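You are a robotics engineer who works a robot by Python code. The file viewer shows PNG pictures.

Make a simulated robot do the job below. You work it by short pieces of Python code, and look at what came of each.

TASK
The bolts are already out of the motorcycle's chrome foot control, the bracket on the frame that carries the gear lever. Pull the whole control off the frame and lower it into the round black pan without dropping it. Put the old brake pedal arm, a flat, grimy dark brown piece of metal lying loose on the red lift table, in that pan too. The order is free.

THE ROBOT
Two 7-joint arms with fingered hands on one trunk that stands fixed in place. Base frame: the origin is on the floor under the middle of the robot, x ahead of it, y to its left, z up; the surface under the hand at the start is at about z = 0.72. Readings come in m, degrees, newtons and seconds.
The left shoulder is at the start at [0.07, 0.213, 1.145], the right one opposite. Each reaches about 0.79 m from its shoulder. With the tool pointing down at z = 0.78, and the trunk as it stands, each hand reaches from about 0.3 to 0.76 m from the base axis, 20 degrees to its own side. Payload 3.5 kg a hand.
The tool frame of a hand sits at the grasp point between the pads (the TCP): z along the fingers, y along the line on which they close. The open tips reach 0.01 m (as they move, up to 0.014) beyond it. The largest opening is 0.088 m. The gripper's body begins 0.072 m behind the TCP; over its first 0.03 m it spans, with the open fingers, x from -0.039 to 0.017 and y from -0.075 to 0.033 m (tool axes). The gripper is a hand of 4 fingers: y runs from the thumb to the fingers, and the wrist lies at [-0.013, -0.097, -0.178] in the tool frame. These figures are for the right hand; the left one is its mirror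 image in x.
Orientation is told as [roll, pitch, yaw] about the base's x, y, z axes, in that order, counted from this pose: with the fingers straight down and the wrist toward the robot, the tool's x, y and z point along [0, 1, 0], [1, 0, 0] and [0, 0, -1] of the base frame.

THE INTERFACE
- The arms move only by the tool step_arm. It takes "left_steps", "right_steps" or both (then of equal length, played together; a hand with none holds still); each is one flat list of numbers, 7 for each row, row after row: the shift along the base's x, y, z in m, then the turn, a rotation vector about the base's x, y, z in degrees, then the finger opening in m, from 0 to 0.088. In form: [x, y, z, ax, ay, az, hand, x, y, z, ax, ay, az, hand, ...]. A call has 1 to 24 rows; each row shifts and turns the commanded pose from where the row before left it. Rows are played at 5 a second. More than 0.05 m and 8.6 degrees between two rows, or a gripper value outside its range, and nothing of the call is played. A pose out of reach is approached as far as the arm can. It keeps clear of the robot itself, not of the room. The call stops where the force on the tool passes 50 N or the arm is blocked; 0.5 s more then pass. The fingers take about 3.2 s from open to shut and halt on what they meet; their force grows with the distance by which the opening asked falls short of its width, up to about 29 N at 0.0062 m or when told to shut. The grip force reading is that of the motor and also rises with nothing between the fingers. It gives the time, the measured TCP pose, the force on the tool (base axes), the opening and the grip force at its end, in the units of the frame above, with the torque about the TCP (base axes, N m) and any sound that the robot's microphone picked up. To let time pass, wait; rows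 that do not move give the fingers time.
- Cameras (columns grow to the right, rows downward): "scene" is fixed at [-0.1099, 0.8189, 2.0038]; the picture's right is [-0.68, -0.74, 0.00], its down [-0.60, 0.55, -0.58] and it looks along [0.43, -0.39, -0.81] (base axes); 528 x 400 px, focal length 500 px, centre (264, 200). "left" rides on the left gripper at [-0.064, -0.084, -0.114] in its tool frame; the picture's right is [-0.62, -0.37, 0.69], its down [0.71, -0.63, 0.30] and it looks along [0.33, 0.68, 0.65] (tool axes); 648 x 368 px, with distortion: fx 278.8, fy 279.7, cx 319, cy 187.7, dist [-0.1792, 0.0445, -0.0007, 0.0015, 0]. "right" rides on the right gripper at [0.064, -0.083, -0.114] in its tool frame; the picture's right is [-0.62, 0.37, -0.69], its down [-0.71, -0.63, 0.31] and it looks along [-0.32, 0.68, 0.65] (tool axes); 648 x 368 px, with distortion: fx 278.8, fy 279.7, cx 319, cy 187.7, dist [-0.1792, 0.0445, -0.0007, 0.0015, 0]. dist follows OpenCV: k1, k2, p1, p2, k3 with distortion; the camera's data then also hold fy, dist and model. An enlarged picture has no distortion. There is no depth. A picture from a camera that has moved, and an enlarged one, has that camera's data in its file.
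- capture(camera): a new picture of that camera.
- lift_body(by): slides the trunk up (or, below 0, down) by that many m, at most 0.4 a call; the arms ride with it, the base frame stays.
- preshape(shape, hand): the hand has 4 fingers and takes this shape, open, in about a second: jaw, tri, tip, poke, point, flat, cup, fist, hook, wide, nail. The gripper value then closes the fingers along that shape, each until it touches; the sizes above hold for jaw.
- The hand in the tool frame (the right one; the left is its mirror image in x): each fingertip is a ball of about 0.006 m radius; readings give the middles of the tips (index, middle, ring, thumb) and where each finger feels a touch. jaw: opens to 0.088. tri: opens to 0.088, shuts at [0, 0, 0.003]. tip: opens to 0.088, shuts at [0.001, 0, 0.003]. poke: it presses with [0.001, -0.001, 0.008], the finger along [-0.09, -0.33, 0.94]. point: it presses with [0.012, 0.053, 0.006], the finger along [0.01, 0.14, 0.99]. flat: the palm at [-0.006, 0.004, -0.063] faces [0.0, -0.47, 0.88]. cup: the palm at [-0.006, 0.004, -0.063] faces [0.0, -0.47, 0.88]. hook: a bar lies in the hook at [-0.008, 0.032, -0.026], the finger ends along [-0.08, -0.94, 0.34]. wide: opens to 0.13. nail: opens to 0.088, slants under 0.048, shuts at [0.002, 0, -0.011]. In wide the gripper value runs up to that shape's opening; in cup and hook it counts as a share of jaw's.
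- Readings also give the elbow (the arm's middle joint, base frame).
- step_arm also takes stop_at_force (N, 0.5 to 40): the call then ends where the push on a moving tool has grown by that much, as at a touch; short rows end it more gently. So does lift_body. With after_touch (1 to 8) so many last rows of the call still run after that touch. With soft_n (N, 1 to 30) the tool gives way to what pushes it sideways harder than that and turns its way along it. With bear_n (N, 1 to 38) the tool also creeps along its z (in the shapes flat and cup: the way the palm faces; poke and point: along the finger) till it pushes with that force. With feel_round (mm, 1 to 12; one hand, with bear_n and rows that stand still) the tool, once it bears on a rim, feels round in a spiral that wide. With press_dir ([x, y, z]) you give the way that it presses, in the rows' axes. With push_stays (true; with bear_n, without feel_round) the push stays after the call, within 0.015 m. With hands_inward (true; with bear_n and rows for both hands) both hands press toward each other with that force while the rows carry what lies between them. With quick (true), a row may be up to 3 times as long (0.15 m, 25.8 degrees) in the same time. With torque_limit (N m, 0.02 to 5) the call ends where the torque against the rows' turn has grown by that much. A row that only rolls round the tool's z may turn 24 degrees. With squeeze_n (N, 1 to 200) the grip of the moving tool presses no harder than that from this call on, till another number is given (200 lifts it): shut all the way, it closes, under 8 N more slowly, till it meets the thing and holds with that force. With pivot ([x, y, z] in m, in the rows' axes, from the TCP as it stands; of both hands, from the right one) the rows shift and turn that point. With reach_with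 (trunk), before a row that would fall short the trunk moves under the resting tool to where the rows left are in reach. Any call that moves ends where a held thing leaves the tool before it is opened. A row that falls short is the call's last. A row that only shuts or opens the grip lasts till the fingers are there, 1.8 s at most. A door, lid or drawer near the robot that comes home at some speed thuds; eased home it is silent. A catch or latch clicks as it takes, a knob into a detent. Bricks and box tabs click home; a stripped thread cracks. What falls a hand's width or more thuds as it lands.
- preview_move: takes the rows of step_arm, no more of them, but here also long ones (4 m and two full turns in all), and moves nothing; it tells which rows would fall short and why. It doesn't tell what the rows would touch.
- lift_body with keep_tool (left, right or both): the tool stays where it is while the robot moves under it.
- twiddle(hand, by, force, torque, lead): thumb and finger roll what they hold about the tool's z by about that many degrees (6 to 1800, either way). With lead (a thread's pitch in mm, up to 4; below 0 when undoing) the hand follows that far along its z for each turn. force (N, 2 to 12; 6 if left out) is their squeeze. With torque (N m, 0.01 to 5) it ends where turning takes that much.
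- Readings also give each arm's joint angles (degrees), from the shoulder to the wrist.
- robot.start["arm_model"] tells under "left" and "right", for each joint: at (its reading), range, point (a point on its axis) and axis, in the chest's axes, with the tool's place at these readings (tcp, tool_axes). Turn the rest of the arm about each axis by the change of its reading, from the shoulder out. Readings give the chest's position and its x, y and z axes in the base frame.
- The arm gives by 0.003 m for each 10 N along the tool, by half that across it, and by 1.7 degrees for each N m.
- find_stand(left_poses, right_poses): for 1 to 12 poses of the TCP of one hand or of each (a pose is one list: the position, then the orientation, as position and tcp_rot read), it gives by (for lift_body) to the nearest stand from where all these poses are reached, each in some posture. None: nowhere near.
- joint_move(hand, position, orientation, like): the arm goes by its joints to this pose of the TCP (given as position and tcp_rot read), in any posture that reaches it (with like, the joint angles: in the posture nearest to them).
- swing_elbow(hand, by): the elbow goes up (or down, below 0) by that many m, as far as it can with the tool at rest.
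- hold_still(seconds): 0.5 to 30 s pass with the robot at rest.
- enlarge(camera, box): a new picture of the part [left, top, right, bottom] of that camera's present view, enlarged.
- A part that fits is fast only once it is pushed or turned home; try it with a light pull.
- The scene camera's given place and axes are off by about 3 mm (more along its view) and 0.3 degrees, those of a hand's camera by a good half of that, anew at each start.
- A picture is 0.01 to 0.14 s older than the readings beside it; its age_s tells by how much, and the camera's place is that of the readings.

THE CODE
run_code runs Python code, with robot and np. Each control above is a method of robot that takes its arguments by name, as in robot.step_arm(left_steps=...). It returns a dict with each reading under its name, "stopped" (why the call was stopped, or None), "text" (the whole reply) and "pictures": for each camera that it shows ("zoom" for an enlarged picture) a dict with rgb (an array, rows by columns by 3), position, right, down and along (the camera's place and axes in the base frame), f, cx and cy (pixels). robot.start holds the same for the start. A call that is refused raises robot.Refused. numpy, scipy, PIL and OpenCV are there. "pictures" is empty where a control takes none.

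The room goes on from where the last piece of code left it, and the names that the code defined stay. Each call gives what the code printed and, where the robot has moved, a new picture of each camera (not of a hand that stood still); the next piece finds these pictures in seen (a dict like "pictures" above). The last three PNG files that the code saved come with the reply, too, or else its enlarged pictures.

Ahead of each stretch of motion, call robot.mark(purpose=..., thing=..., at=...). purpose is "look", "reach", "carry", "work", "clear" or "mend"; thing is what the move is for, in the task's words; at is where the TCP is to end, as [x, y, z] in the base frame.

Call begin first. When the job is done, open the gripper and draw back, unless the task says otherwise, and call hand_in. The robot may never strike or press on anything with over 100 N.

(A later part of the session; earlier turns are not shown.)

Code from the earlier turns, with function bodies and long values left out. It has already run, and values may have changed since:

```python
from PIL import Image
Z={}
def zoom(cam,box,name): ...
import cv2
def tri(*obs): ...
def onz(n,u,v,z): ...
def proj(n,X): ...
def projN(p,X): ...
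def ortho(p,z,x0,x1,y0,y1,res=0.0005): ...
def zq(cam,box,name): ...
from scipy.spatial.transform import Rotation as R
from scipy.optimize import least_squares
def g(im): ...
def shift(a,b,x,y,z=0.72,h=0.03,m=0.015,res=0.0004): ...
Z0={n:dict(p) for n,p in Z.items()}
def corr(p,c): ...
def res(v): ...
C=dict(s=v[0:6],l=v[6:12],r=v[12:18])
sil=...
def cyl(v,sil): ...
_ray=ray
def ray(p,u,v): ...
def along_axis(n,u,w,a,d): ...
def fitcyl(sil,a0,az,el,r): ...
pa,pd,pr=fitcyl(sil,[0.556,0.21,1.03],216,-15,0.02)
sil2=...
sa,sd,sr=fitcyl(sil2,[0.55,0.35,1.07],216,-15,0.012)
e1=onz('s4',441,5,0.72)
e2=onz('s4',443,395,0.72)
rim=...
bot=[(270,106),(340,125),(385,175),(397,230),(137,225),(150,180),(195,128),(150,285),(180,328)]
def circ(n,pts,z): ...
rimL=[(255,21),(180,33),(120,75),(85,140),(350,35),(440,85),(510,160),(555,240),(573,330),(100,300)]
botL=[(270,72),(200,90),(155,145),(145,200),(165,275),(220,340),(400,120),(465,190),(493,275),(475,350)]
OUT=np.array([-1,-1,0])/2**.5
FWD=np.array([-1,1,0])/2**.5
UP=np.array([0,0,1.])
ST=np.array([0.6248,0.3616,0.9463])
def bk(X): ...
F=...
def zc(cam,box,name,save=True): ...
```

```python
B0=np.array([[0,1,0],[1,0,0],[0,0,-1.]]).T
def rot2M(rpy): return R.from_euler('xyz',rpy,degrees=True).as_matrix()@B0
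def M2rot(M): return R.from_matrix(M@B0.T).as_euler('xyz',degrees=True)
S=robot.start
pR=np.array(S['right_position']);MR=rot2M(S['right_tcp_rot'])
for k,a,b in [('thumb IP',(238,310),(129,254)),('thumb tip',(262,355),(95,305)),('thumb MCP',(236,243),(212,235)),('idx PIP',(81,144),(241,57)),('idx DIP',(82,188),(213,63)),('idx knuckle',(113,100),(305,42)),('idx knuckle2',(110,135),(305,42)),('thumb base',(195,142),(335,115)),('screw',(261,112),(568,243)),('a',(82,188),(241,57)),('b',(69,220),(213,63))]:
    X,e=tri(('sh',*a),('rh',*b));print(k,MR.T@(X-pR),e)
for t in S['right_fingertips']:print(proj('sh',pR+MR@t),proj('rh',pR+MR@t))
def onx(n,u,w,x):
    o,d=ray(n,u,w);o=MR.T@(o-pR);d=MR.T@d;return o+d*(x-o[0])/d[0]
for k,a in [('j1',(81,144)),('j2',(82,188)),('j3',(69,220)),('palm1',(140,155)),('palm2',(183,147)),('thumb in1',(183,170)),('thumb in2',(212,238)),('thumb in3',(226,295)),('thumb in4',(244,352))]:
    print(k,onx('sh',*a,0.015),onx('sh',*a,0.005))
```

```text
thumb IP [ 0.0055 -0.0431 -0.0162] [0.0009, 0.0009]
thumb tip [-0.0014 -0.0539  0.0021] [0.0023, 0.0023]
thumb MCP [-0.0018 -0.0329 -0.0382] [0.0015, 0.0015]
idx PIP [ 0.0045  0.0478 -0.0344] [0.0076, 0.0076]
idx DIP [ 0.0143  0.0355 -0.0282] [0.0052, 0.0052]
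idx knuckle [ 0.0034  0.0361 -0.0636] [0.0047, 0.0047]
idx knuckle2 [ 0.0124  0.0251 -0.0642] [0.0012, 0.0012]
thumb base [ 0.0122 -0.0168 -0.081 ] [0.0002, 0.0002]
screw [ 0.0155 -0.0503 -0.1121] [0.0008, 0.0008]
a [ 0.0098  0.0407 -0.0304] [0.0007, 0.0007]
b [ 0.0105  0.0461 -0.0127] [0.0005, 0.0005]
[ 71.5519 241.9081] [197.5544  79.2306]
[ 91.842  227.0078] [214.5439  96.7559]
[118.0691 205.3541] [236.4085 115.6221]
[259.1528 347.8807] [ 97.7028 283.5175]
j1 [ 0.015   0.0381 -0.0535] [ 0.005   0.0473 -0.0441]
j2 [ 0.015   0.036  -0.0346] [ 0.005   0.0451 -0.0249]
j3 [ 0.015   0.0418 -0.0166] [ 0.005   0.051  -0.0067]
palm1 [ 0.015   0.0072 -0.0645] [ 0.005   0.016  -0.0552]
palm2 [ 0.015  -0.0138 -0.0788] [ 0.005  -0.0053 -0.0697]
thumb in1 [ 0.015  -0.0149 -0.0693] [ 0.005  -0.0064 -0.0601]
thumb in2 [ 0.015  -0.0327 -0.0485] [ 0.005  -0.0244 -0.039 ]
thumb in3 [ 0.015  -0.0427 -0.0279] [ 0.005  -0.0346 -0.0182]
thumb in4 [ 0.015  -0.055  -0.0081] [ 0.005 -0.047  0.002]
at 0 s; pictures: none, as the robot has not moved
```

```python
def grid(im,x0,x1,y0,y1,res,step=0.02):
    im=im.copy()
    for x in np.arange(np.ceil(x0/step)*step,x1,step):
        i=int(round((x1-x)/res));cv2.line(im,(0,i),(im.shape[1],i),(0,255,255),1);cv2.putText(im,'%.2f'%x,(0,i-2),0,0.35,(255,255,255))
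    for y in np.arange(np.ceil(y0/step)*step,y1,step):
        j=int(round((y1-y)/res));cv2.line(im,(j,0),(j,im.shape[0]),(0,255,255),1);cv2.putText(im,'%.2f'%y,(j+2,10),0,0.35,(255,255,255))
    return im
def gam(im,g=0.6): return (255*(im/255.)**g).astype('u1')
bx=(0.52,0.70,0.27,0.40)
Image.fromarray(np.hstack([grid(gam(ortho(n,0.73,*bx,0.0003)),*bx,0.0003) for n in ['s3','l3']])).save('o.png')
outl=[(172,93),(225,97),(270,107),(312,104),(334,133),(324,180),(332,236),(368,241),(452,189),(466,204),(322,306),(279,298),(279,240),(289,172),(245,168),(186,180),(136,145)]
BA=np.array([onz('l3',u,w,0.73) for u,w in outl]);print(BA)
m=cv2.moments((BA[:,:2]*1000).astype('f4'));print(m['m00'],m['m10']/m['m00'],m['m01']/m['m00'])
r=robot.preview_move(left_steps=[0.1,-0.13,-0.3,0,0,35,0.06, 0.135,0.04,-0.11,0,0,21,0.045]);print(r)
```

```text
[[0.6908 0.3348 0.73  ]
 [0.6665 0.3211 0.73  ]
 [0.6445 0.3124 0.73  ]
 [0.6297 0.3005 0.73  ]
 [0.6109 0.305  0.73  ]
 [0.5971 0.3233 0.73  ]
 [0.5743 0.3396 0.73  ]
 [0.5612 0.3319 0.73  ]
 [0.5531 0.2953 0.73  ]
 [0.5441 0.2969 0.73  ]
 [0.5532 0.3645 0.73  ]
 [0.5696 0.374  0.73  ]
 [0.5906 0.3552 0.73  ]
 [0.6123 0.3298 0.73  ]
 [0.6301 0.3405 0.73  ]
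 [0.6483 0.3619 0.73  ]
 [0.6841 0.3649 0.73  ]]
5207.255849560723 618.0718507350273 336.4059417903196
{'stopped': None, 'text': "left hand would fall short: row 1 (row 1: the arm would meet the robot's body; short by 0.171 m and 18.0 degrees; another posture of the arm reaches the last pose; with reach_with the robot looks for a place from which the rows are in reach)\nleft fingertips at the last pose, as now bent (base frame): [[0.626, 0.379, 0.768], [0.615, 0.387, 0.767], [0.603, 0.395, 0.77], [0.566, 0.299, 0.769]]", 'left hand would fall short': "row 1 (row 1: the arm would meet the robot's body; short by 0.171 m and 18.0 degrees; another posture of the arm reaches the last pose; with reach_with the robot looks for a place from which the rows are in reach)", 'left fingertips at the last pose, as now bent (base frame)': [[0.626, 0.379, 0.768], [0.615, 0.387, 0.767], [0.603, 0.395, 0.77], [0.566, 0.299, 0.769]], 'pictures': {}}
at 0 s; pictures: scene, o.png
```

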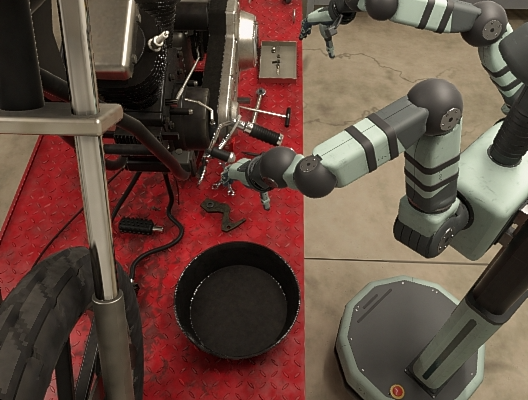

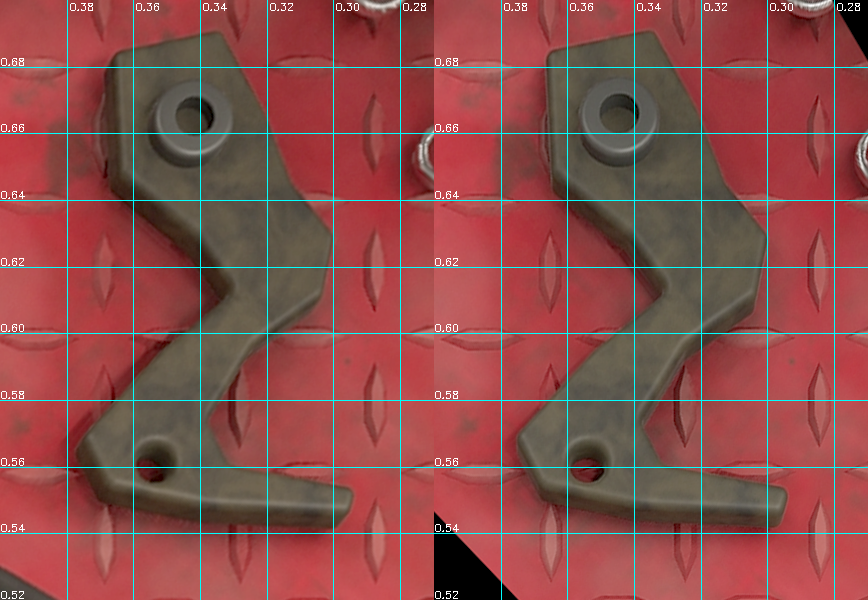

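```python
AM=robot.start['arm_model']['left']
chest_p=np.array(S['chest position']);chest_A=np.array(S['chest axes']).T
def fk(q,cp=None,A=AM):
    cp=chest_p if cp is None else cp
    Rm=np.eye(3);t=np.zeros(3);pts=[]
    for i in range(7):
        p=np.array(A['point'][i]);a=np.array(A['axis'][i]);a=a/np.linalg.norm(a)
        pts.append(Rm@p+t)
        Ri=R.from_rotvec(a*np.radians(q[i]-A['at'][i])).as_matrix()
        t=Rm@(p-Ri@p)+t;Rm=Rm@Ri
    tcp=Rm@np.array(A['tcp'])+t;M=Rm@np.array(A['tool_axes']).T
    return cp+chest_A@tcp,chest_A@M,np.array([cp+chest_A@p for p in pts])
q0=np.array(AM['at']);print(fk(q0))
lo,hi=np.array(AM['range']).T
def ik(p,M,qi,cp=None,w=1e-4):
    def f(q):
        a,b,_=fk(q,cp);return np.r_[(a-p)*10,R.from_matrix(b@M.T).as_rotvec(),(q-qi)*w]
    s=least_squares(f,np.clip(qi,lo+.1,hi-.1),bounds=(lo,hi));return s.x,np.linalg.norm(s.fun[:6])
e_t=pd/np.linalg.norm(pd);e_f=np.cross(e_t,UP);e_f/=np.linalg.norm(e_f);e_u=np.cross(e_f,e_t);print(e_t,e_f,e_u)
def grasp(rho,tilt,t=-0.024,depth=0.018):
    # tool x toward the bike, fingers below/behind, thumb on top/front
    r=np.radians(rho)
    x=-e_t;y=-e_f*np.cos(r)-e_u*np.sin(r);z=np.cross(x,y)
    M=np.c_[x,y,z]@R.from_euler('y',tilt,degrees=True).as_matrix()
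    return pa+t*e_t+M[:,2]*depth,M
rng=np.random.default_rng(0)
def sols(p,M,cp=None,n=14):
    out=[]
    for k in range(n):
        q,e=ik(p,M,rng.uniform(lo,hi) if k else q0,cp,1e-5)
        if e<2e-3:out.append(np.r_[q.round(0),fk(q,cp)[2][3].round(3)])
    out=np.array(out)
    if len(out):print(out[np.argsort(out[:,-1])])
    else:print('none')
np.set_printoptions(linewidth=160)
for rho in [45,65]:
    p,M=grasp(rho,0);print('grasp',rho,p,M2rot(M),'wrist',p+M@[0.013,-0.097,-0.178]);sols(p,M)
print('arm');sols(np.array([0.598,0.333,0.734]),rot2M([0,0,48]))
print('arm -45');sols(np.array([0.635,0.325,0.734]),rot2M([0,0,-48]))
print('pan');sols(np.array([0.347,0.5,0.74]),rot2M([0,0,20]))
```

```text
(array([0.3564, 0.4298, 1.1807]), array([[-0.0006,  1.    ,  0.0016],
       [ 1.    ,  0.0006,  0.0004],
       [ 0.0004,  0.0016, -1.    ]]), array([[0.069 , 0.1447, 1.1449],
       [0.069 , 0.2122, 1.1449],
       [0.0874, 0.2057, 1.2313],
       [0.1389, 0.2181, 1.4331],
       [0.1929, 0.4293, 1.3841],
       [0.2592, 0.4422, 1.3585],
       [0.2924, 0.4423, 1.3146]]))
[-0.7657 -0.5476 -0.3373] [-0.5817  0.8134  0.    ] [-0.2744 -0.1962  0.9414]
grasp 45 [0.5721 0.2329 1.0274] [ 26.8731  41.7333 -35.7876] wrist [0.5621 0.1553 1.2148]
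[[ 119.       6.      51.      53.      84.     -23.    -104.       0.336    0.221    1.273]
 [ 119.       6.      51.      53.      84.     -23.    -104.       0.336    0.221    1.273]
 [ 120.       6.      49.      54.      82.     -25.    -103.       0.335    0.22     1.276]
 [ 132.     -23.     -28.      74.     -27.     -49.     -30.       0.293    0.109    1.31 ]
 [ 133.     -21.     -22.      75.     -19.     -50.     -35.       0.291    0.116    1.317]]
grasp 65 [0.5686 0.2348 1.0322] [ 40.2931  58.5603 -18.5465] wrist [0.6038 0.112  1.1902]
[[  97.      -4.     -10.       2.     -71.    -114.      22.       0.365    0.198    1.153]
 [  98.      -4.     -12.       4.     -72.    -112.      23.       0.365    0.198    1.159]
 [ 112.     -22.     -13.      40.      57.     -75.     -90.       0.336    0.108    1.222]
 [ 116.     -22.     -13.      48.      44.     -74.     -79.       0.329    0.107    1.241]
 [ 117.     -22.     -13.      50.      40.     -73.     -75.       0.327    0.106    1.246]
 [ 117.     -23.     -39.      49.     -41.     -73.     -11.       0.328    0.114    1.25 ]
 [ 119.     -23.     -16.      53.      28.     -73.     -65.       0.322    0.104    1.255]
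 [ 119.     -23.     -16.      53.      28.     -73.     -65.       0.322    0.104    1.255]
 [ 119.     -23.     -16.      53.      28.     -73.     -65.       0.322    0.104    1.255]]
arm
[[  37.      30.     147.      68.      27.      73.     -85.       0.248    0.347    0.951]
 [  47.     -18.    -138.      61.     -54.      27.     137.       0.291    0.137    0.964]
 [  66.      35.      98.      60.      57.      48.     -30.       0.305    0.359    1.042]
 [  68.      35.      94.      60.      57.      46.     -27.       0.309    0.358    1.049]
 [  72.      34.      84.      60.      57.      40.     -21.       0.317    0.353    1.063]
 [  93.     -13.     -31.      71.       2.      -4.      64.       0.361    0.162    1.134]
 [  95.      13.      17.      67.      37.       6.      24.       0.36     0.269    1.144]
 [  96.      -4.     -14.      70.      15.      -3.      50.       0.365    0.198    1.148]
 [  97.       5.       3.      68.      28.       1.      35.       0.364    0.238    1.151]
 [  97.       3.      -1.      69.      25.      -0.      38.       0.365    0.229    1.151]]
arm -45
none
pan
[[ 29.     -3.    -86.    102.     68.     82.    172.      0.212   0.225   0.885]
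 [ 70.     97.     63.    107.      8.     24.    -75.      0.056   0.508   1.136]
 [ 55.     96.     77.    107.      7.     23.    -74.      0.062   0.509   1.142]
 [ 49.     96.     82.    107.      6.     23.    -73.      0.064   0.509   1.144]
 [ 42.     96.     89.    107.      5.     23.    -73.      0.067   0.509   1.146]
 [ 95.     25.    -47.    104.    -57.     41.    -20.      0.327   0.358   1.146]
 [104.     35.    -39.    105.    -47.     35.    -29.      0.298   0.398   1.179]
 [105.     36.    -38.    105.    -46.     34.    -30.      0.294   0.402   1.182]
 [108.     40.    -36.    105.    -43.     32.    -34.      0.28    0.416   1.19 ]]
at 0 s; pictures: none, as the robot has not moved
```

```python
from scipy.interpolate import CubicSpline, PchipInterpolator
from scipy.spatial.transform import RotationSpline, Slerp
def pose(r,h='left'): return np.array(r[h+'_position']),rot2M(r[h+'_tcp_rot'])
def path(wps,n=None,vs=0.035,va=7.0,ease=True):
    P=np.array([w[0] for w in wps]);Rs=R.from_matrix([w[1] for w in wps]);W=np.array([w[2] for w in wps])
    d=[max(np.linalg.norm(P[i+1]-P[i])/vs,np.degrees((Rs[i+1]*Rs[i].inv()).magnitude())/va,1e-3) for i in range(len(P)-1)]
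    s=np.r_[0,np.cumsum(d)]
    if n is None:n=max(1,int(np.ceil(s[-1]*(1.3 if ease else 1))))
    u=np.linspace(0,1,n+1)
    if ease:u=0.5*u+0.5*(3*u*u-2*u**3)
    u=np.clip(u*s[-1],0,s[-1])
    Pp=(CubicSpline(s,P,bc_type='natural') if len(P)>2 else PchipInterpolator(s,P))(u)
    rv=PchipInterpolator(s,(Rs*Rs[0].inv()).as_rotvec())(u)
    return Pp,(R.from_rotvec(rv)*Rs[0]).as_matrix(),np.interp(u,s,W)
def rows(pth):
    P,M,W=pth;out=[]
    for i in range(1,len(P)):
        out+=list(P[i]-P[i-1])+list(R.from_matrix(M[i]@M[i-1].T).as_rotvec(degrees=True))+[min(0.088,max(0,W[i]))]
    return [float(x) for x in out]
def seg(a,b,r,r2=None,n=8):
    r2=r if r2 is None else r2
    return np.c_[np.linspace(a,b,n),np.linspace(r,r2,n)]
def hand(w):
    h=w/2+0.006;zt=0.003+0.005*(1-((w-0.044)/0.044)**2)
    L=[seg([x,0.031,-0.058],[x,h,zt-dz],0.009,0.006) for x,dz in [(-0.005,0),(0.009,0),(0.023,0.003)]]
    L+=[seg([0,-0.02,-0.08],[0,-h,zt],0.014,0.006)]
    L+=[seg([x,0.028,-0.06],[x,-0.035,-0.105],0.013,0.016) for x in (-0.007,0.009,0.026)]
    L+=[seg([0.013,-0.06,-0.128],[0.013,-0.097,-0.178],0.042,0.047,4),np.array([[-0.068,-0.092,-0.122,0.022]]),seg([-0.068,-0.1,-0.135],[-0.03,-0.09,-0.16],0.008)]
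    return np.vstack(L)
def tf(Sp,p,M): return np.c_[Sp[:,:3]@M.T+p,Sp[:,3]]
def gap(A,B): return (np.linalg.norm(A[:,None,:3]-B[None,:,:3],axis=2)-A[:,None,3]-B[None,:,3]).min()
HOLE=np.array([0.6415,0.3773,0.9463])-0.004*OUT
ctl=np.vstack([seg(pa-0.05*e_t,pa+0.035*e_t,0.0185,n=16),seg(pa-0.05*e_t,pa-0.105*e_t,0.014),
  seg(pa-0.088*e_t+0.024*e_u+0.018*e_f,pa-0.088*e_t+0.022*e_u-0.018*e_f,0.005),seg(pa-0.088*e_t+0.022*e_u-0.018*e_f,pa-0.088*e_t-0.01*e_u-0.028*e_f,0.005),
  seg(pa-0.1*e_t,F['lever bend'][0],0.007),seg(F['lever bend'][0],sa-0.04*sd,0.007),seg(sa-0.04*sd,F['shift end'][0],0.014),
  seg(pa-0.088*e_t,HOLE,0.012,n=14),seg(F['corner a'][0],F['low tip'][0],0.008),seg(HOLE,F['low tip'][0],0.008)])
pG,MG=grasp(55,-10,t=-0.024,depth=0.02);print(pG,M2rot(MG),pG+MG@[0.013,-0.097,-0.178]);sols(pG,MG)
pL,ML=pose(S);pR,MR=pose(S,'right')
pO=pG+0.092*e_u-0.032*e_f+0.006*e_t
pthL=path([(pL,ML,0.088),(pO,MG,0.088)],n=14)
pth2=path([(pO,MG,0.088),(pG+0.04*e_u-0.033*e_f+0.002*e_t,MG,0.088),(pG,MG,0.075)],vs=0.018)
for pt in (pthL,pth2):print(np.array([gap(tf(hand(w),p,M),ctl) for p,M,w in zip(*pt)]))
pR2=np.array([0.44,-0.10,1.2]);MR2=rot2M([0,0,60])
pthR=path([(pR,MR,0.088),(pR2,MR2,0.088)],n=10)
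rR=rows(pthR)+[0,0,0,0,0,0,0.088]*4
print(robot.preview_move(left_steps=rows(pthL),right_steps=rR)['text'])
n2=len(pth2[0])-1
print(robot.preview_move(left_steps=rows(pthL)+rows(pth2),right_steps=rR+[0,0,0,0,0,0,0.088]*n2)['text'])
```

```text
[0.5671 0.2335 1.0276] [ 21.9934  50.4566 -28.7058] [0.6016 0.1523 1.2105]
[[119.    -15.    -34.     48.    -51.    -70.     -1.      0.333   0.151   1.266]
 [120.    -15.    -34.     49.    -50.    -70.     -2.      0.332   0.15    1.267]
 [123.    -13.      0.     53.     41.    -70.    -72.      0.327   0.147   1.275]
 [122.    -16.    -31.     53.    -41.    -70.     -9.      0.327   0.145   1.275]
 [122.    -16.    -30.     54.    -39.    -70.    -11.      0.326   0.144   1.276]
 [122.    -16.    -29.     54.    -37.    -70.    -12.      0.325   0.143   1.277]
 [125.    -16.    -19.     59.    -12.    -70.    -31.      0.318   0.14    1.288]
 [126.    -15.    -13.     60.      3.    -70.    -43.      0.317   0.141   1.291]]
[0.1751 0.1616 0.1444 0.1249 0.1046 0.0856 0.0695 0.0589 0.0564 0.0597 0.0406 0.0279 0.0226 0.0252 0.0307]
[0.0307 0.0263 0.0222 0.0202 0.0199 0.0181 0.0156 0.0128 0.0073]
left hand would fall short: row 6 (row 6: the arm would meet the robot's body; short by 0.008 m and 2.0 degrees; the last pose is in reach with the trunk moved by -0.05 m; with reach_with the robot looks for a place from which the rows are in reach)
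left fingertips at the last pose, as now bent (base frame): [[0.577, 0.167, 1.074], [0.587, 0.177, 1.076], [0.598, 0.185, 1.081], [0.526, 0.2, 1.152]]
right fingertips at the last pose, as now bent (base frame): [[0.459, -0.057, 1.198], [0.472, -0.063, 1.197], [0.484, -0.071, 1.2], [0.414, -0.146, 1.199]]
left hand would fall short: row 6 (row 6: the arm would meet the robot's body; short by 0.008 m and 2.0 degrees; another posture of the arm reaches the last pose; with reach_with the robot looks for a place from which the rows are in reach)
left fingertips at the last pose, as now bent (base frame): [[0.588, 0.215, 0.989], [0.598, 0.225, 0.991], [0.609, 0.232, 0.997], [0.537, 0.248, 1.068]]
right fingertips at the last pose, as now bent (base frame): [[0.459, -0.057, 1.198], [0.472, -0.063, 1.197], [0.484, -0.071, 1.2], [0.414, -0.146, 1.199]]
at 0 s; pictures: scene
```

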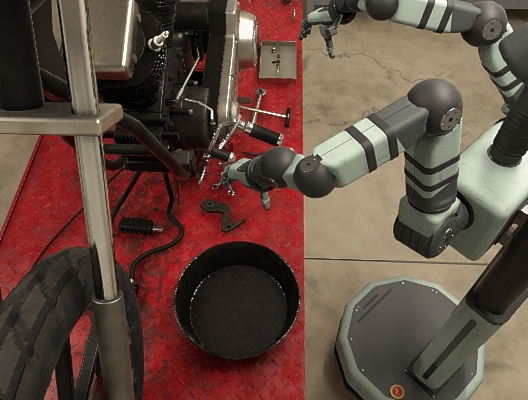

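```python
q=q0.copy()
for p,M,w in zip(*pthL):
    q,e=ik(p,M,q,w=1e-3);print(q.round(0),round(e,4),fk(q)[2][3],fk(q)[2][5])
def pv(l=None,r=None):
    k={}
    if l is not None:k['left_steps']=l
    if r is not None:k['right_steps']=r
    t=robot.preview_move(**k)['text'];return [x for x in t.split('\n') if 'fingertips' not in x]
def mixM(A,B,f): return Slerp([0,1],R.from_matrix([A,B]))(f).as_matrix()
for f,dp in [(0.5,[0,0,0]),(0.65,[0,0,0]),(0.35,[0,0,0]),(0.5,[0.03,0.02,0]),(0.65,[0.03,0.02,0]),(0.5,[0,0,-0.02])]:
    pt=path([(pL,ML,0.088),((pL+pO)/2+dp,mixM(ML,MG,f),0.088),(pO,MG,0.088)],n=14)
    print(f,dp,round(min(gap(tf(hand(w),p,M),ctl) for p,M,w in zip(*pt)),3),pv(rows(pt)))
```

```text
[167.  -3. -73. 110. -62. -33. -19.] 0.0001 [0.1426 0.2224 1.432 ] [0.2639 0.4455 1.3553]
[166.  -5. -71. 110. -61. -33. -18.] 0.0001 [0.1513 0.2121 1.4298] [0.2785 0.4331 1.3559]
[164.  -8. -69. 110. -61. -33. -18.] 0.0002 [0.162  0.1989 1.4262] [0.2977 0.4164 1.3563]
[161. -11. -66. 108. -61. -34. -16.] 0.0002 [0.1738 0.1838 1.4209] [0.3206 0.3959 1.3561]
[159. -14. -63. 107. -61. -35. -15.] 0.0003 [0.186  0.1681 1.4139] [0.3466 0.3721 1.3551]
[157. -16. -60. 104. -60. -37. -12.] 0.0004 [0.198  0.1531 1.4053] [0.3747 0.3455 1.353 ]
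[154. -19. -57. 100. -60. -39. -10.] 0.0006 [0.2098 0.1402 1.3958] [0.4042 0.3165 1.3496]
[151. -20. -53.  95. -60. -42.  -7.] 0.0008 [0.2216 0.1306 1.3857] [0.434  0.2861 1.3449]
[148. -21. -49.  88. -60. -46.  -4.] 0.0011 [0.2337 0.125  1.3756] [0.4634 0.255  1.3389]
[145. -21. -45.  81. -60. -51.  -0.] 0.0014 [0.2466 0.1243 1.3655] [0.4914 0.224  1.3318]
[142. -20. -41.  73. -60. -58.   3.] 0.0019 [0.2606 0.1283 1.3552] [0.5174 0.1941 1.324 ]
[139. -18. -35.  65. -58. -65.   5.] 0.0025 [0.2755 0.1363 1.3437] [0.5406 0.1663 1.3158]
[135. -16. -28.  56. -55. -73.   5.] 0.003 [0.2906 0.1451 1.3302] [0.5607 0.1415 1.3079]
[131. -14. -23.  49. -51. -81.   3.] 0.003 [0.3045 0.1512 1.3145] [0.5771 0.1207 1.3007]
[127. -13. -18.  42. -46. -87.   1.] 0.0027 [0.3157 0.1537 1.2987] [0.5895 0.1047 1.2949]
0.5 [0, 0, 0] 0.023 ["left hand would fall short: row 6, 14 (row 6: the arm would meet the robot's body; short by 0.008 m and 2.0 degrees; the last pose is in reach with the trunk moved by -0.05 m; with reach_with the robot looks for a place from which the rows are in reach)"]
0.65 [0, 0, 0] 0.022 ["left hand would fall short: row 6, 13, 14 (row 6: the arm would meet the robot's body; short by 0.005 m and 1.0 degrees; the last pose is in reach with the trunk moved by -0.05 m; with reach_with the robot looks for a place from which the rows are in reach)"]
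0.35 [0, 0, 0] 0.024 ["left hand would fall short: row 6 (row 6: the arm would meet the robot's body; short by 0.027 m and 5.0 degrees; the last pose is in reach with the trunk moved by -0.05 m; with reach_with the robot looks for a place from which the rows are in reach)"]
0.5 [0.03, 0.02, 0] 0.019 ['every row is in reach']
0.65 [0.03, 0.02, 0] 0.019 ['every row is in reach']
0.5 [0, 0, -0.02] 0.017 ["left hand would fall short: row 6, 14 (row 6: the arm would meet the robot's body; short by 0.018 m and 4.0 degrees; the last pose is in reach with the trunk moved by -0.05 m; with reach_with the robot looks for a place from which the rows are in reach)"]
at 0 s; pictures: scene
```

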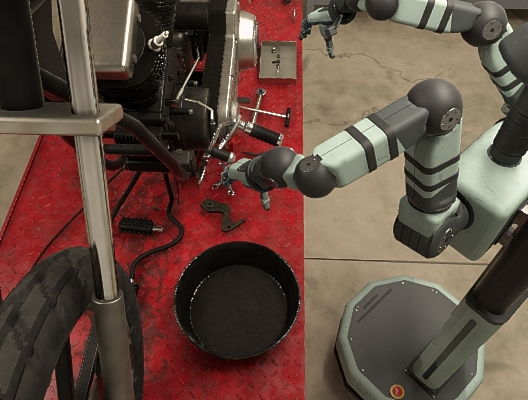

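```python
via=((pL+pO)/2+[0.03,0.02,0.008],mixM(ML,MG,0.55),0.088)
pthL=path([(pL,ML,0.088),via,(pO,MG,0.088)],n=14)
print(np.array([gap(tf(hand(w),p,M),ctl) for p,M,w in zip(*pthL)]))
print(pv(rows(pthL)+rows(pth2),rR+[0,0,0,0,0,0,0.088]*n2))
ax=np.cross(e_t,OUT);ax/=np.linalg.norm(ax)
Ru=R.from_rotvec(ax*np.radians(5)).as_matrix()
pU=HOLE+Ru@(pG-HOLE)+0.008*OUT;MU=Ru@MG
pP=pU+0.05*OUT
nA=-0.37*FWD-0.35*OUT+0.86*UP;nA/=np.linalg.norm(nA)
RA=R.align_vectors([UP],[nA])[0].as_matrix()
def rows_long(L): return rows((np.array([l[0] for l in L]),np.array([l[1] for l in L]),np.array([l[2] for l in L])))
for yaw in [0,30,60]:
    Rz=R.from_euler('z',yaw,degrees=True).as_matrix();Rt=Rz@RA
    cen=(pa+0.046*e_t+HOLE)/2;off=Rt@(pG-cen)
    pD=np.array([0.347+off[0],0.4995+off[1],0.765]);MD=Rt@MG
    L=[(pO,MG,.088),(pG,MG,.03),(pU,MU,.03),(pP,MU,.03),(pD+[0,0,0.15],MD,.03),(pD,MD,.03)]
    print(yaw,pD,M2rot(MD),pv(rows(pthL)+rows_long(L)))
# clearance between the two arms
AR=robot.start['arm_model']['right']
def handR(w): 
    h=hand(w).copy();h[:,0]*=-1;return h
q=q0.copy()
for i,(p,M,w) in enumerate(zip(*pthL)):
    q,e=ik(p,M,q,w=1e-3);J=fk(q)[2];A=np.vstack([tf(hand(w),p,M),seg(J[3],J[4],0.055),seg(J[4],J[5],0.05)])
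    k=min(i,10);print(i,round(gap(A,tf(handR(.088),pthR[0][k],pthR[1][k])),3),end='; ')
print(gap(tf(hand(.03),pP,MU),tf(handR(.088),pR2,MR2)))
```

```text
[0.1751 0.1618 0.1449 0.1255 0.105  0.0849 0.0675 0.0563 0.0367 0.0312 0.0312 0.0266 0.0211 0.0242 0.0307]
['every row is in reach']
0 [0.3091 0.4527 0.765 ] [ 36.5006  22.0086 -19.8301] ["left hand would fall short: row 18, 19 (row 18: the arm can't take that pose from this posture; short by 0.356 m and 33.0 degrees; another posture of the arm reaches the last pose; with reach_with the robot looks for a place from which the rows are in reach)"]
30 [0.3376 0.44   0.765 ] [36.5006 22.0086 10.1699] ["left hand would fall short: row 18, 19 (row 18: the arm would meet the robot's body; short by 0.329 m and 43.0 degrees; another posture of the arm reaches the last pose; with reach_with the robot looks for a place from which the rows are in reach)"]
60 [0.3686 0.4433 0.765 ] [36.5006 22.0086 40.1699] ["left hand would fall short: row 18, 19 (row 18: the arm would meet the robot's body; short by 0.309 m and 64.0 degrees; another posture of the arm reaches the last pose; with reach_with the robot looks for a place from which the rows are in reach)"]
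0 0.279; 1 0.264; 2 0.244; 3 0.224; 4 0.209; 5 0.2; 6 0.2; 7 0.205; 8 0.214; 9 0.224; 10 0.21; 11 0.183; 12 0.16; 13 0.141; 14 0.127; 0.1343912026222552
at 0 s; pictures: scene
```

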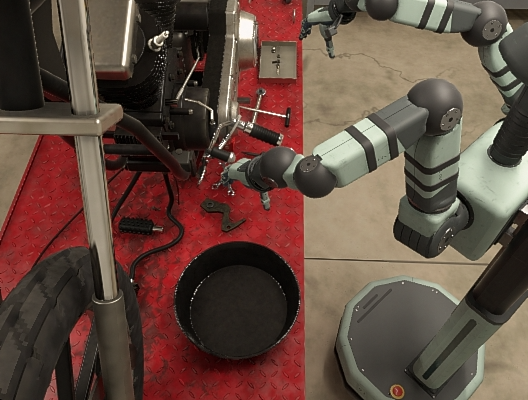

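```python
def track(pt,q,show=True,cp=None):
    for p,M,w in zip(*pt):
        q,e=ik(p,M,q,cp,w=1e-3)
        if show:print(q.round(0),round(e,4),fk(q,cp)[2][3],fk(q,cp)[2][5])
    return q
q=track(pthL,q0,False);q=track(pth2,q,False);print(q)
q=track(path([(pG,MG,0),(pU,MU,0),(pP,MU,0)],n=3),q)
def place(yaw):
    Rz=R.from_euler('z',yaw,degrees=True).as_matrix();Rt=Rz@RA
    cen=(pa+0.046*e_t+HOLE)/2;off=Rt@(pG-cen)
    return np.array([0.347+off[0],0.4995+off[1],0.765]),Rt@MG
pD,MD=place(30)
track(path([(pP,MU,0),(pD+[0,0,.12],MD,0)],n=10),q)
sols(pP,MU);sols(pD,MD)
short=path([(pL,ML,0.088),via,(pO,MG,0.088)],n=6)
for yaw in [0,30]:
  pD,MD=place(yaw)
  for mid in [(0.5,0.27,1.0),(0.47,0.3,0.98),(0.45,0.28,1.03)]:
    L=[(pO,MG,.088),(pG,MG,.03),(pU,MU,.03),(pP,MU,.03),(np.array(mid),mixM(MU,MD,0.15),.03),(pD+[0,0,0.15],MD,.03),(pD,MD,.03)]
    print(yaw,mid,pv(rows(pthL)+rows_long(L)))
```

```text
[119.6095 -15.1238 -33.7148  48.6556 -50.1138 -69.6557  -1.4973]
[120. -15. -34.  49. -50. -70.  -1.] 0.0 [0.3322 0.1505 1.267 ] [0.6013 0.1521 1.2103]
[118.  -8. -23.  40. -43. -81.  -4.] 0.0051 [0.3407 0.1806 1.2595] [0.6177 0.1609 1.2235]
[122. -12. -23.  47. -46. -79.  -2.] 0.0017 [0.3313 0.1642 1.2747] [0.6049 0.1443 1.2273]
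[126. -17. -25.  56. -48. -73.   0.] 0.0025 [0.3161 0.1377 1.2911] [0.5841 0.1252 1.2244]
[126. -17. -26.  56. -48. -73.   0.] 0.0001 [0.3156 0.137  1.2914] [0.5836 0.1251 1.2244]
[128. -22. -32.  66. -49. -64.  -2.] 0.0026 [0.3045 0.1181 1.2987] [0.5669 0.1399 1.2152]
[134. -23. -26.  80. -30. -58. -15.] 0.0111 [0.2864 0.1088 1.3182] [0.5446 0.1613 1.2026]
[138. -23. -23.  92. -18. -49. -23.] 0.0043 [0.2734 0.1072 1.3324] [0.515  0.1841 1.1864]
[140. -23. -23. 102. -13. -38. -24.] 0.0019 [0.2673 0.1072 1.3389] [0.4833 0.2096 1.1679]
[140. -23. -25. 111. -11. -28. -24.] 0.0014 [0.2672 0.1086 1.3397] [0.4503 0.2362 1.1479]
[139. -22. -27. 118.  -9. -17. -23.] 0.0013 [0.2728 0.1158 1.3376] [0.4178 0.2625 1.1273]
[136. -19. -29. 124.  -8.  -7. -22.] 0.0012 [0.2828 0.1286 1.3326] [0.3872 0.2871 1.107 ]
[133. -16. -32. 128.  -6.   3. -21.] 0.0011 [0.2949 0.1455 1.3251] [0.36   0.309  1.0884]
[131. -13. -34. 130.  -5.  11. -20.] 0.0009 [0.3062 0.1635 1.3161] [0.3378 0.3269 1.0725]
[128. -10. -35. 131.  -5.  17. -20.] 0.0006 [0.3145 0.1788 1.3079] [0.3217 0.3399 1.0608]
[[123.    -14.      9.     50.     61.    -73.    -85.      0.323   0.136   1.277]
 [127.    -17.    -24.     58.    -43.    -73.     -4.      0.312   0.135   1.296]
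 [128.    -14.      5.     60.     39.    -73.    -66.      0.311   0.139   1.3  ]
 [129.    -14.      4.     60.     37.    -73.    -65.      0.31    0.138   1.301]
 [131.    -15.     -1.     64.     19.    -73.    -51.      0.304   0.136   1.309]]
[[  -0.      13.    -147.     114.      79.      99.    -142.       0.093    0.293    0.86 ]
 [  27.     -23.    -135.     114.     -75.      45.      36.       0.213    0.116    0.904]
 [  70.      68.      82.     113.      84.      49.     -47.       0.195    0.476    1.095]
 [  89.      65.      57.     114.      76.      45.     -44.       0.214    0.47     1.126]
 [  96.      62.      47.     115.      72.      43.     -42.       0.226    0.464    1.142]
 [  95.     -19.     -44.     119.     -12.      27.       3.       0.355    0.136    1.15 ]
 [  97.     -17.     -42.     119.     -10.      27.       2.       0.357    0.143    1.156]
 [ 104.      -7.     -29.     119.       2.      27.      -5.       0.361    0.191    1.193]
 [ 112.      43.      14.     117.      52.      35.     -32.       0.283    0.409    1.203]
 [ 113.      42.      13.     117.      51.      35.     -31.       0.286    0.405    1.205]
 [ 112.      13.     -12.     119.      23.      28.     -16.       0.346    0.282    1.225]]
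0 (0.5, 0.27, 1.0) ["left hand would fall short: row 18, 19, 20 (row 18: the arm would meet the robot's body; short by 0.077 m and 5.0 degrees; another posture of the arm reaches the last pose; with reach_with the robot looks for a place from which the rows are in reach)"]
0 (0.47, 0.3, 0.98) ["left hand would fall short: row 18, 19, 20 (row 18: the arm would meet the robot's body; short by 0.122 m and 4.0 degrees; another posture of the arm reaches the last pose; with reach_with the robot looks for a place from which the rows are in reach)"]
0 (0.45, 0.28, 1.03) ["left hand would fall short: row 18, 19, 20 (row 18: the arm would meet the robot's body; short by 0.109 m and 4.0 degrees; another posture of the arm reaches the last pose; with reach_with the robot looks for a place from which the rows are in reach)"]
30 (0.5, 0.27, 1.0) ["left hand would fall short: row 18, 19, 20 (row 18: the arm would meet the robot's body; short by 0.075 m and 5.0 degrees; another posture of the arm reaches the last pose; with reach_with the robot looks for a place from which the rows are in reach)"]
30 (0.47, 0.3, 0.98) ["left hand would fall short: row 18, 19, 20 (row 18: the arm would meet the robot's body; short by 0.121 m and 5.0 degrees; another posture of the arm reaches the last pose; with reach_with the robot looks for a place from which the rows are in reach)"]
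30 (0.45, 0.28, 1.03) ["left hand would fall short: row 18, 19, 20 (row 18: the arm would meet the robot's body; short by 0.108 m and 5.0 degrees; another posture of the arm reaches the last pose; with reach_with the robot looks for a place from which the rows are in reach)"]
at 0 s; pictures: scene
```

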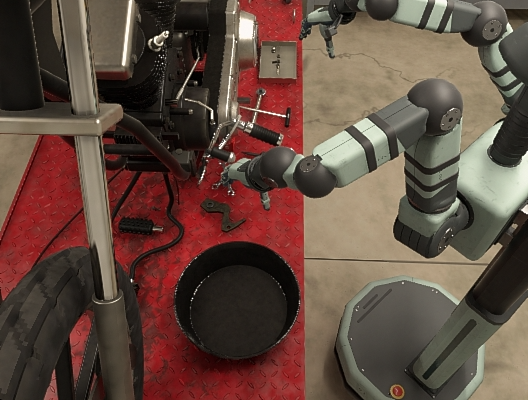

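```python
WR=np.array([0.013,-0.097,-0.178])
for yaw in [45,60,75,90,110]:
    pD,MD=place(yaw);Mm=mixM(MU,MD,0.55)
    mid=np.array([0.54,0.29,1.15])-Mm@WR
    L=[(pO,MG,.088),(pG,MG,.03),(pU,MU,.03),(pP,MU,.03),(mid,Mm,.03),(pD+[0,0,0.13],MD,.03),(pD,MD,.03)]
    print(yaw,mid,M2rot(MD),pD+MD@WR,pv(rows(pthL)+rows_long(L)))
```

```text
45 [0.5165 0.3734 0.9663] [36.5006 22.0086 25.1699] [0.3637 0.339  0.9412] ["left hand would fall short: row 18, 19, 20 (row 18: the arm would meet the robot's body; short by 0.166 m and 26.0 degrees; another posture of the arm reaches the last pose; with reach_with the robot looks for a place from which the rows are in reach)"]
60 [0.5026 0.3722 0.968 ] [36.5006 22.0086 40.1699] [0.4046 0.3488 0.9412] ["left hand would fall short: row 18, 19, 20 (row 18: the arm would meet the robot's body; short by 0.146 m and 28.0 degrees; another posture of the arm reaches the last pose; with reach_with the robot looks for a place from which the rows are in reach)"]
75 [0.4885 0.3687 0.9699] [36.5006 22.0086 55.1699] [0.4417 0.3688 0.9412] ["left hand would fall short: row 18, 19, 20 (row 18: the arm would meet the robot's body; short by 0.158 m and 36.0 degrees; another posture of the arm reaches the last pose; with reach_with the robot looks for a place from which the rows are in reach)"]
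90 [0.4747 0.3629 0.972 ] [36.5006 22.0086 70.1699] [0.4723 0.3978 0.9412] ["left hand would fall short: row 18, 19, 20 (row 18: the arm would meet the robot's body; short by 0.138 m and 37.0 degrees; another posture of the arm reaches the last pose; with reach_with the robot looks for a place from which the rows are in reach)"]
110 [0.4571 0.3517 0.9751] [36.5006 22.0086 90.1699] [0.4995 0.4468 0.9412] ["left hand would fall short: row 18, 19, 20 (row 18: the arm would meet the robot's body; short by 0.116 m and 39.0 degrees; another posture of the arm reaches the last pose; with reach_with the robot looks for a place from which the rows are in reach)"]
at 0 s; pictures: scene
```

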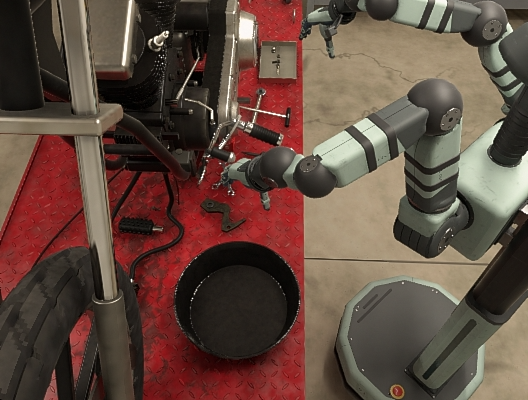

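```python
def ik5(p,M,qi,j5,cp=None):
    def f(q):
        a,b,_=fk(q,cp);return np.r_[(a-p)*10,R.from_matrix(b@M.T).as_rotvec(),(q[4]-j5)*0.01]
    s=least_squares(f,np.clip(qi,lo-20,hi+20));return s.x,np.linalg.norm(s.fun)
def mani(p,M,qi,cp=None):
    out={}
    for seq in ([-40,-60,-80],[-20,0,20,40,60,70,80]):
        q=np.array(qi,float)
        for j in seq:
            q,e=ik5(p,M,q,j,cp);out[j]=(q,e)
    for j in sorted(out):q,e=out[j];print(q.round(0),round(e,3),fk(q,cp)[2][3])
qg=np.array([120,-15,-34,49,-50,-70,-1.])
print('start');mani(pL,ML,q0)
print('over');mani(pO,MG,qg)
print('grasp');mani(pG,MG,qg)
print('pulled');mani(pP,MU,qg)
pD,MD=place(60);Mm=mixM(MU,MD,0.55);mid=np.array([0.54,0.29,1.15])-Mm@WR
print('mid');mani(mid,Mm,qg)
print('place');mani(pD,MD,qg)
```

```text
start
[155.  -5. -86. 108. -80. -26. -14.] 0.0 [0.1959 0.2158 1.4129]
[168.  -3. -72. 110. -60. -33. -19.] 0.0 [0.1382 0.2235 1.4331]
[180.   1. -59. 112. -40. -38. -26.] 0.0 [0.0857 0.2434 1.4394]
[189.   8. -47. 114. -20. -40. -33.] 0.0 [0.042  0.2729 1.434 ]
[197.  16. -37. 114.  -0. -41. -40.] 0.0 [0.0096 0.3095 1.4187]
[203.  25. -27. 114.  20. -40. -47.] 0.0 [-0.0094  0.3508  1.3951]
[207.  36. -17. 112.  40. -38. -53.] 0.0 [-0.0135  0.3938  1.3644]
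[209.  48.  -6. 110.  60. -33. -60.] 0.0 [-0.0013  0.4349  1.3277]
[209.  55.   1. 109.  70. -30. -63.] 0.0 [0.0114 0.4535 1.3075]
[207.  62.  10. 108.  80. -26. -65.] 0.0 [0.0285 0.4697 1.2864]
over
[ 110.   -3.   16.   13.  -77. -126.   38.] 0.066 [0.3554 0.1905 1.2187]
[121.  -8. -12.  30. -60. -97.  16.] 0.0 [0.3343 0.1772 1.2727]
[129. -14. -18.  45. -40. -86.  -5.] 0.0 [0.3113 0.1479 1.3034]
[132. -17. -15.  51. -20. -84. -23.] 0.0 [0.3001 0.1338 1.3134]
[133. -18. -11.  53.   0. -83. -39.] 0.0 [0.2963 0.1261 1.3149]
[131. -19.  -8.  51.  20. -84. -55.] 0.0 [0.2988 0.1208 1.3085]
[127. -20.  -7.  45.  40. -86. -73.] 0.0 [0.308  0.1149 1.2912]
[117. -22. -18.  30.  60. -97. -94.] 0.0 [0.3276 0.1093 1.2475]
[ 105.  -20.  -45.   12.   69. -120. -108.] 0.017 [0.3486 0.1295 1.1991]
[ 104.  -20.  -53.   13.   77. -126. -116.] 0.066 [0.3495 0.131  1.1963]
grasp
[104.  -0. -12.  13. -80. -99.  32.] 0.01 [0.3621 0.2174 1.1897]
[117. -13. -36.  43. -60. -70.   8.] 0.0 [0.3388 0.1607 1.2568]
[122. -16. -30.  53. -40. -70. -10.] 0.0 [0.3267 0.1443 1.2751]
[125. -16. -22.  58. -20. -70. -26.] 0.0 [0.3196 0.1398 1.286 ]
[126. -15. -14.  60.   0. -70. -41.] 0.0 [0.3173 0.1409 1.2905]
[125. -14.  -7.  58.  20. -70. -56.] 0.0 [0.3199 0.1445 1.2878]
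[123. -13.  -0.  53.  40. -70. -71.] 0.0 [0.3269 0.1474 1.2763]
[117. -13.   3.  43.  60. -70. -89.] 0.0 [0.3377 0.1458 1.2513]
[ 112.  -14.    1.   33.   70.  -74. -100.] 0.0 [0.3449 0.1409 1.2269]
[  99.  -16.  -27.   13.   80.  -99. -114.] 0.01 [0.3573 0.1447 1.1624]
pulled
[116.  -9. -25.  34. -80. -81.  33.] 0.0 [0.3441 0.1772 1.25  ]
[123. -16. -29.  51. -60. -73.  11.] 0.0 [0.3236 0.1444 1.2811]
[128. -18. -23.  59. -40. -73.  -6.] 0.0 [0.311  0.1339 1.2974]
[130. -17. -15.  64. -20. -73. -22.] 0.0 [0.3037 0.1317 1.3074]
[131. -16.  -8.  65.  -0. -73. -37.] 0.0 [0.3015 0.1334 1.3114]
[131. -15.  -1.  64.  20. -73. -51.] 0.0 [0.3043 0.1366 1.3089]
[128. -14.   5.  59.  40. -73. -67.] 0.0 [0.3115 0.1386 1.2989]
[124. -14.   9.  51.  60. -73. -84.] 0.0 [0.3225 0.1363 1.2787]
[120. -15.   8.  44.  70. -74. -94.] 0.0 [0.3292 0.1317 1.2621]
[ 114.  -18.    1.   34.   80.  -81. -106.] 0.0 [0.3373 0.1222 1.2336]
mid
[ 97. -21. -95.  68. -80. -22.  31.] 0.0 [0.3525 0.1327 1.1801]
[108. -22. -73.  75. -60. -35.  19.] 0.0 [0.3418 0.1274 1.2243]
[117. -20. -55.  80. -40. -42.   7.] 0.0 [0.3313 0.1344 1.2594]
[123. -16. -40.  83. -20. -45.  -5.] 0.0 [0.3225 0.1503 1.2858]
[128. -10. -27.  84.   0. -46. -17.] 0.0 [0.3165 0.1732 1.3036]
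[130.  -3. -14.  83.  20. -45. -29.] 0.0 [0.3138 0.2015 1.312 ]
[130.   4.  -1.  80.  40. -42. -41.] 0.0 [0.3145 0.2335 1.31  ]
[127.  12.  14.  75.  60. -35. -53.] 0.0 [0.318  0.2679 1.2961]
[124.  17.  23.  72.  70. -29. -59.] 0.0 [0.3206 0.2855 1.2838]
[120.  21.  34.  68.  80. -22. -65.] 0.0 [0.3236 0.3029 1.267 ]
place
[  42.  -19. -129.   93.  -80.   21.   63.] 0.0 [0.275  0.1391 0.9445]
[  59.  -26. -102.   97.  -60.    8.   53.] 0.0 [0.3104 0.1082 1.0076]
[ 77. -26. -75. 100. -40.  -0.  43.] 0.0 [0.3382 0.1094 1.0751]
[ 92. -19. -53. 101. -20.  -5.  32.] 0.0 [0.3556 0.1364 1.1353]
[102.  -9. -34. 102.   0.  -6.  21.] 0.0 [0.3618 0.1829 1.1815]
[108.   4. -17. 101.  20.  -5.  10.] 0.0 [0.357  0.2426 1.2087]
[110.  19.  -0. 100.  40.  -0.  -0.] 0.0 [0.341  0.3088 1.2129]
[107.  35.  20.  97.  60.   8. -11.] 0.0 [0.3141 0.3729 1.1905]
[102.  43.  33.  95.  70.  14. -16.] 0.0 [0.2971 0.4002 1.1685]
[ 94.  49.  50.  93.  80.  21. -21.] 0.0 [0.279  0.4216 1.1397]
at 0 s; pictures: none, as the robot has not moved
```

```python
def jsim(qa,qb,n=10,show=True):
    g=[]
    for u in np.linspace(0,1,n+1):
        q=qa+(qb-qa)*u;p,M,J=fk(q);H=tf(hand(.088),p,M)
        A=np.vstack([H,seg(J[3],J[4],0.055),seg(J[4],J[5],0.05)])
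        if show:print(p,M2rot(M).round(0),J[3],'ctl',round(gap(A,ctl),3),'R0',round(gap(A,tf(handR(.088),pR,MR)),3),'R2',round(gap(A,tf(handR(.088),pR2,MR2)),3))
for p,M in [(np.array([0.52,0.27,1.165]),mixM(ML,MG,0.7)),(pO+[0,0.02,0.02],MG)]:
    q=qg.copy()
    for j in [-20,0,20,45]:q,e=ik5(p,M,q,j)
    print(p,M2rot(M),q.round(0),e);jsim(q0,q)
    track(path([(p,M,0),(pO,MG,0),(pG,MG,0)],n=6),q)
```

```text
[0.52  0.27  1.165] [ 17.3621  34.3781 -20.9135] [149.  -0.   8.  69.  45. -67. -68.] 7.653991888106321e-08
[0.3564 0.4298 1.1807] [ 0. -0.  0.] [0.1389 0.2181 1.4331] ctl 0.179 R0 0.279 R2 0.351
[0.3764 0.4414 1.1684] [ 7.  7. -3.] [0.152  0.2188 1.4296] ctl 0.16 R0 0.269 R2 0.345
[0.3988 0.4476 1.1613] [13. 13. -6.] [0.1646 0.219  1.4256] ctl 0.144 R0 0.251 R2 0.339
[0.4229 0.4473 1.1581] [18. 18. -7.] [0.1768 0.2187 1.4211] ctl 0.127 R0 0.228 R2 0.332
[0.4473 0.4398 1.1576] [22. 23. -9.] [0.1884 0.2179 1.4163] ctl 0.108 R0 0.2 R2 0.326
[0.4703 0.4251 1.1586] [ 25.  26. -10.] [0.1994 0.2168 1.4112] ctl 0.087 R0 0.169 R2 0.32
[0.4904 0.4037 1.1601] [ 27.  29. -11.] [0.2098 0.2154 1.4059] ctl 0.066 R0 0.136 R2 0.314
[0.5062 0.3764 1.1616] [ 27.  31. -13.] [0.2195 0.2137 1.4005] ctl 0.052 R0 0.102 R2 0.289
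[0.5166 0.3443 1.1628] [ 25.  33. -15.] [0.2285 0.2119 1.395 ] ctl 0.036 R0 0.068 R2 0.263
[0.5213 0.3085 1.1638] [ 22.  34. -18.] [0.2368 0.2099 1.3894] ctl 0.026 R0 0.037 R2 0.236
[0.52  0.27  1.165] [ 17.  34. -21.] [0.2445 0.208  1.384 ] ctl 0.047 R0 0.01 R2 0.211
[149.  -0.   8.  69.  45. -67. -68.] 0.0 [0.2445 0.208  1.384 ] [0.5222 0.2252 1.3629]
[144.  -7.   4.  64.  43. -73. -70.] 0.0021 [0.2639 0.1734 1.3651] [0.5436 0.1859 1.3492]
[136. -15.  -2.  55.  38. -81. -70.] 0.0033 [0.2864 0.1347 1.3312] [0.5698 0.1362 1.3263]
[129. -19.  -6.  48.  35. -85. -68.] 0.0025 [0.3033 0.117  1.2998] [0.5886 0.1055 1.2976]
[126. -18.  -5.  48.  35. -81. -67.] 0.0006 [0.3124 0.1217 1.2881] [0.5965 0.1113 1.2657]
[125. -15.  -3.  52.  36. -74. -68.] 0.0014 [0.3196 0.135  1.2835] [0.6    0.1331 1.2334]
[123. -13.  -2.  55.  36. -70. -68.] 0.0009 [0.3251 0.1469 1.2795] [0.6015 0.152  1.2102]
[0.5559 0.2061 1.1321] [ 21.9934  50.4566 -28.7058] [126. -19. -11.  41.  45. -90. -81.] 8.078979389519376e-10
[0.3564 0.4298 1.1807] [ 0. -0.  0.] [0.1389 0.2181 1.4331] ctl 0.179 R0 0.279 R2 0.351
[0.3725 0.454  1.1782] [11. 11. -3.] [0.1625 0.2094 1.4263] ctl 0.174 R0 0.254 R2 0.331
[0.395  0.4692 1.1845] [21. 20. -4.] [0.1853 0.2004 1.4175] ctl 0.172 R0 0.226 R2 0.312
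[0.4233 0.4725 1.1947] [30. 28. -4.] [0.2069 0.1911 1.4066] ctl 0.163 R0 0.191 R2 0.293
[0.4548 0.4624 1.2039] [37. 35. -4.] [0.2273 0.1816 1.3938] ctl 0.146 R0 0.151 R2 0.275
[0.4863 0.4397 1.2084] [43. 40. -3.] [0.2462 0.1719 1.3793] ctl 0.121 R0 0.108 R2 0.258
[0.5144 0.4061 1.2061] [46. 45. -3.] [0.2633 0.162  1.3633] ctl 0.091 R0 0.063 R2 0.239
[0.5365 0.3639 1.1961] [46. 48. -5.] [0.2786 0.1519 1.3459] ctl 0.052 R0 0.021 R2 0.206
[0.5511 0.3154 1.1792] [ 42.  50. -10.] [0.292  0.1418 1.3274] ctl 0.017 R0 -0.017 R2 0.171
[0.5575 0.2624 1.157 ] [ 34.  51. -18.] [0.3033 0.1317 1.308 ] ctl 0.029 R0 -0.039 R2 0.137
[0.5559 0.2061 1.1321] [ 22.  50. -29.] [0.3124 0.1215 1.288 ] ctl 0.033 R0 -0.031 R2 0.104
[126. -19. -11.  41.  45. -90. -81.] 0.0 [0.3124 0.1215 1.288 ] [0.5901 0.1247 1.3148]
[125. -20. -10.  41.  46. -89. -81.] 0.0003 [0.3128 0.1158 1.2836] [0.59   0.1125 1.3043]
[124. -21.  -8.  41.  48. -87. -80.] 0.0007 [0.3142 0.1112 1.2777] [0.5906 0.1018 1.288 ]
[123. -20.  -5.  43.  50. -83. -80.] 0.0013 [0.3178 0.114  1.273 ] [0.5927 0.1044 1.267 ]
[122. -17.  -1.  45.  52. -78. -81.] 0.0017 [0.3233 0.1242 1.2697] [0.596  0.1191 1.2445]
[121. -15.   1.  47.  52. -73. -82.] 0.0014 [0.329  0.1373 1.2663] [0.5992 0.1378 1.2242]
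[120. -12.   3.  48.  52. -70. -82.] 0.0008 [0.3331 0.1472 1.263 ] [0.6015 0.152  1.2102]
at 0 s; pictures: none, as the robot has not moved
```

```python
pR2=np.array([0.44,-0.08,1.21]);MR2=rot2M([0,0,70])
pthR=path([(pR,MR,0.088),(pR2,MR2,0.088)],n=11)
t=pv(None,rows(pthR));print(t)
def show(r,h='left'):
    print('t',r['time_s'],'stopped',r['stopped'])
    for k in r:
        if k.startswith(h) or k in('chest position',) or 'sound' in k:print(' ',k,r[k])
if t==['every row is in reach']:
    robot.mark(purpose='clear',thing='room for the left hand at the chrome foot control',at=pR2.tolist())
    r=robot.step_arm(right_steps=rows(pthR));print(r['text'])
```

```text
['every row is in reach']
time_s: 2.8
left_position: [0.3596, 0.4308, 1.1793]
left_tcp_rot: [-0.1, 0.0, 0.0]
left_contact_force: [-0.3, 0.1, 0.2]
left_wrist_torque: [0.0, 0.0, 0.03]
left_width: 0.0876
left_grasp_force: 0.1
left_shape: jaw
left_fingertips: [[-0.005, 0.0493, 0.002], [0.0093, 0.0496, 0.0029], [0.0232, 0.0504, -0.0006], [0.0001, -0.0506, 0.0014]]
left_joint angles: [168.0, -4.1, -73.1, 110.8, -61.8, -33.3, -18.9]
left_elbow: [0.1416, 0.2199, 1.4319]
right_position: [0.442, -0.0839, 1.2096]
right_tcp_rot: [-0.1, -0.2, 70.1]
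right_contact_force: [-0.4, 0.0, -0.1]
right_wrist_torque: [0.0, 0.0, -0.02]
right_width: 0.0878
right_grasp_force: 0.1
right_shape: jaw
right_fingertips: [[0.0052, 0.0486, 0.0025], [-0.0082, 0.0502, 0.0029], [-0.0229, 0.0499, -0.0004], [-0.0002, -0.0502, 0.001]]
right_joint angles: [151.1, 35.0, 62.5, 96.5, 44.1, -50.1, -71.4]
right_elbow: [0.2045, -0.3608, 1.3627]
right joints allow a turn about the tool's z of: [130.0, -90.0]
trunk travel left (down, up): [-0.708, 0.132]
chest position: [0.0027, 0.0006, 1.1442]
chest axes: [[1.0, 0.0, -0.0022], [0.0, 1.0, -0.0003], [0.0022, 0.0003, 1.0]]
at 3 s; pictures: scene, right
```

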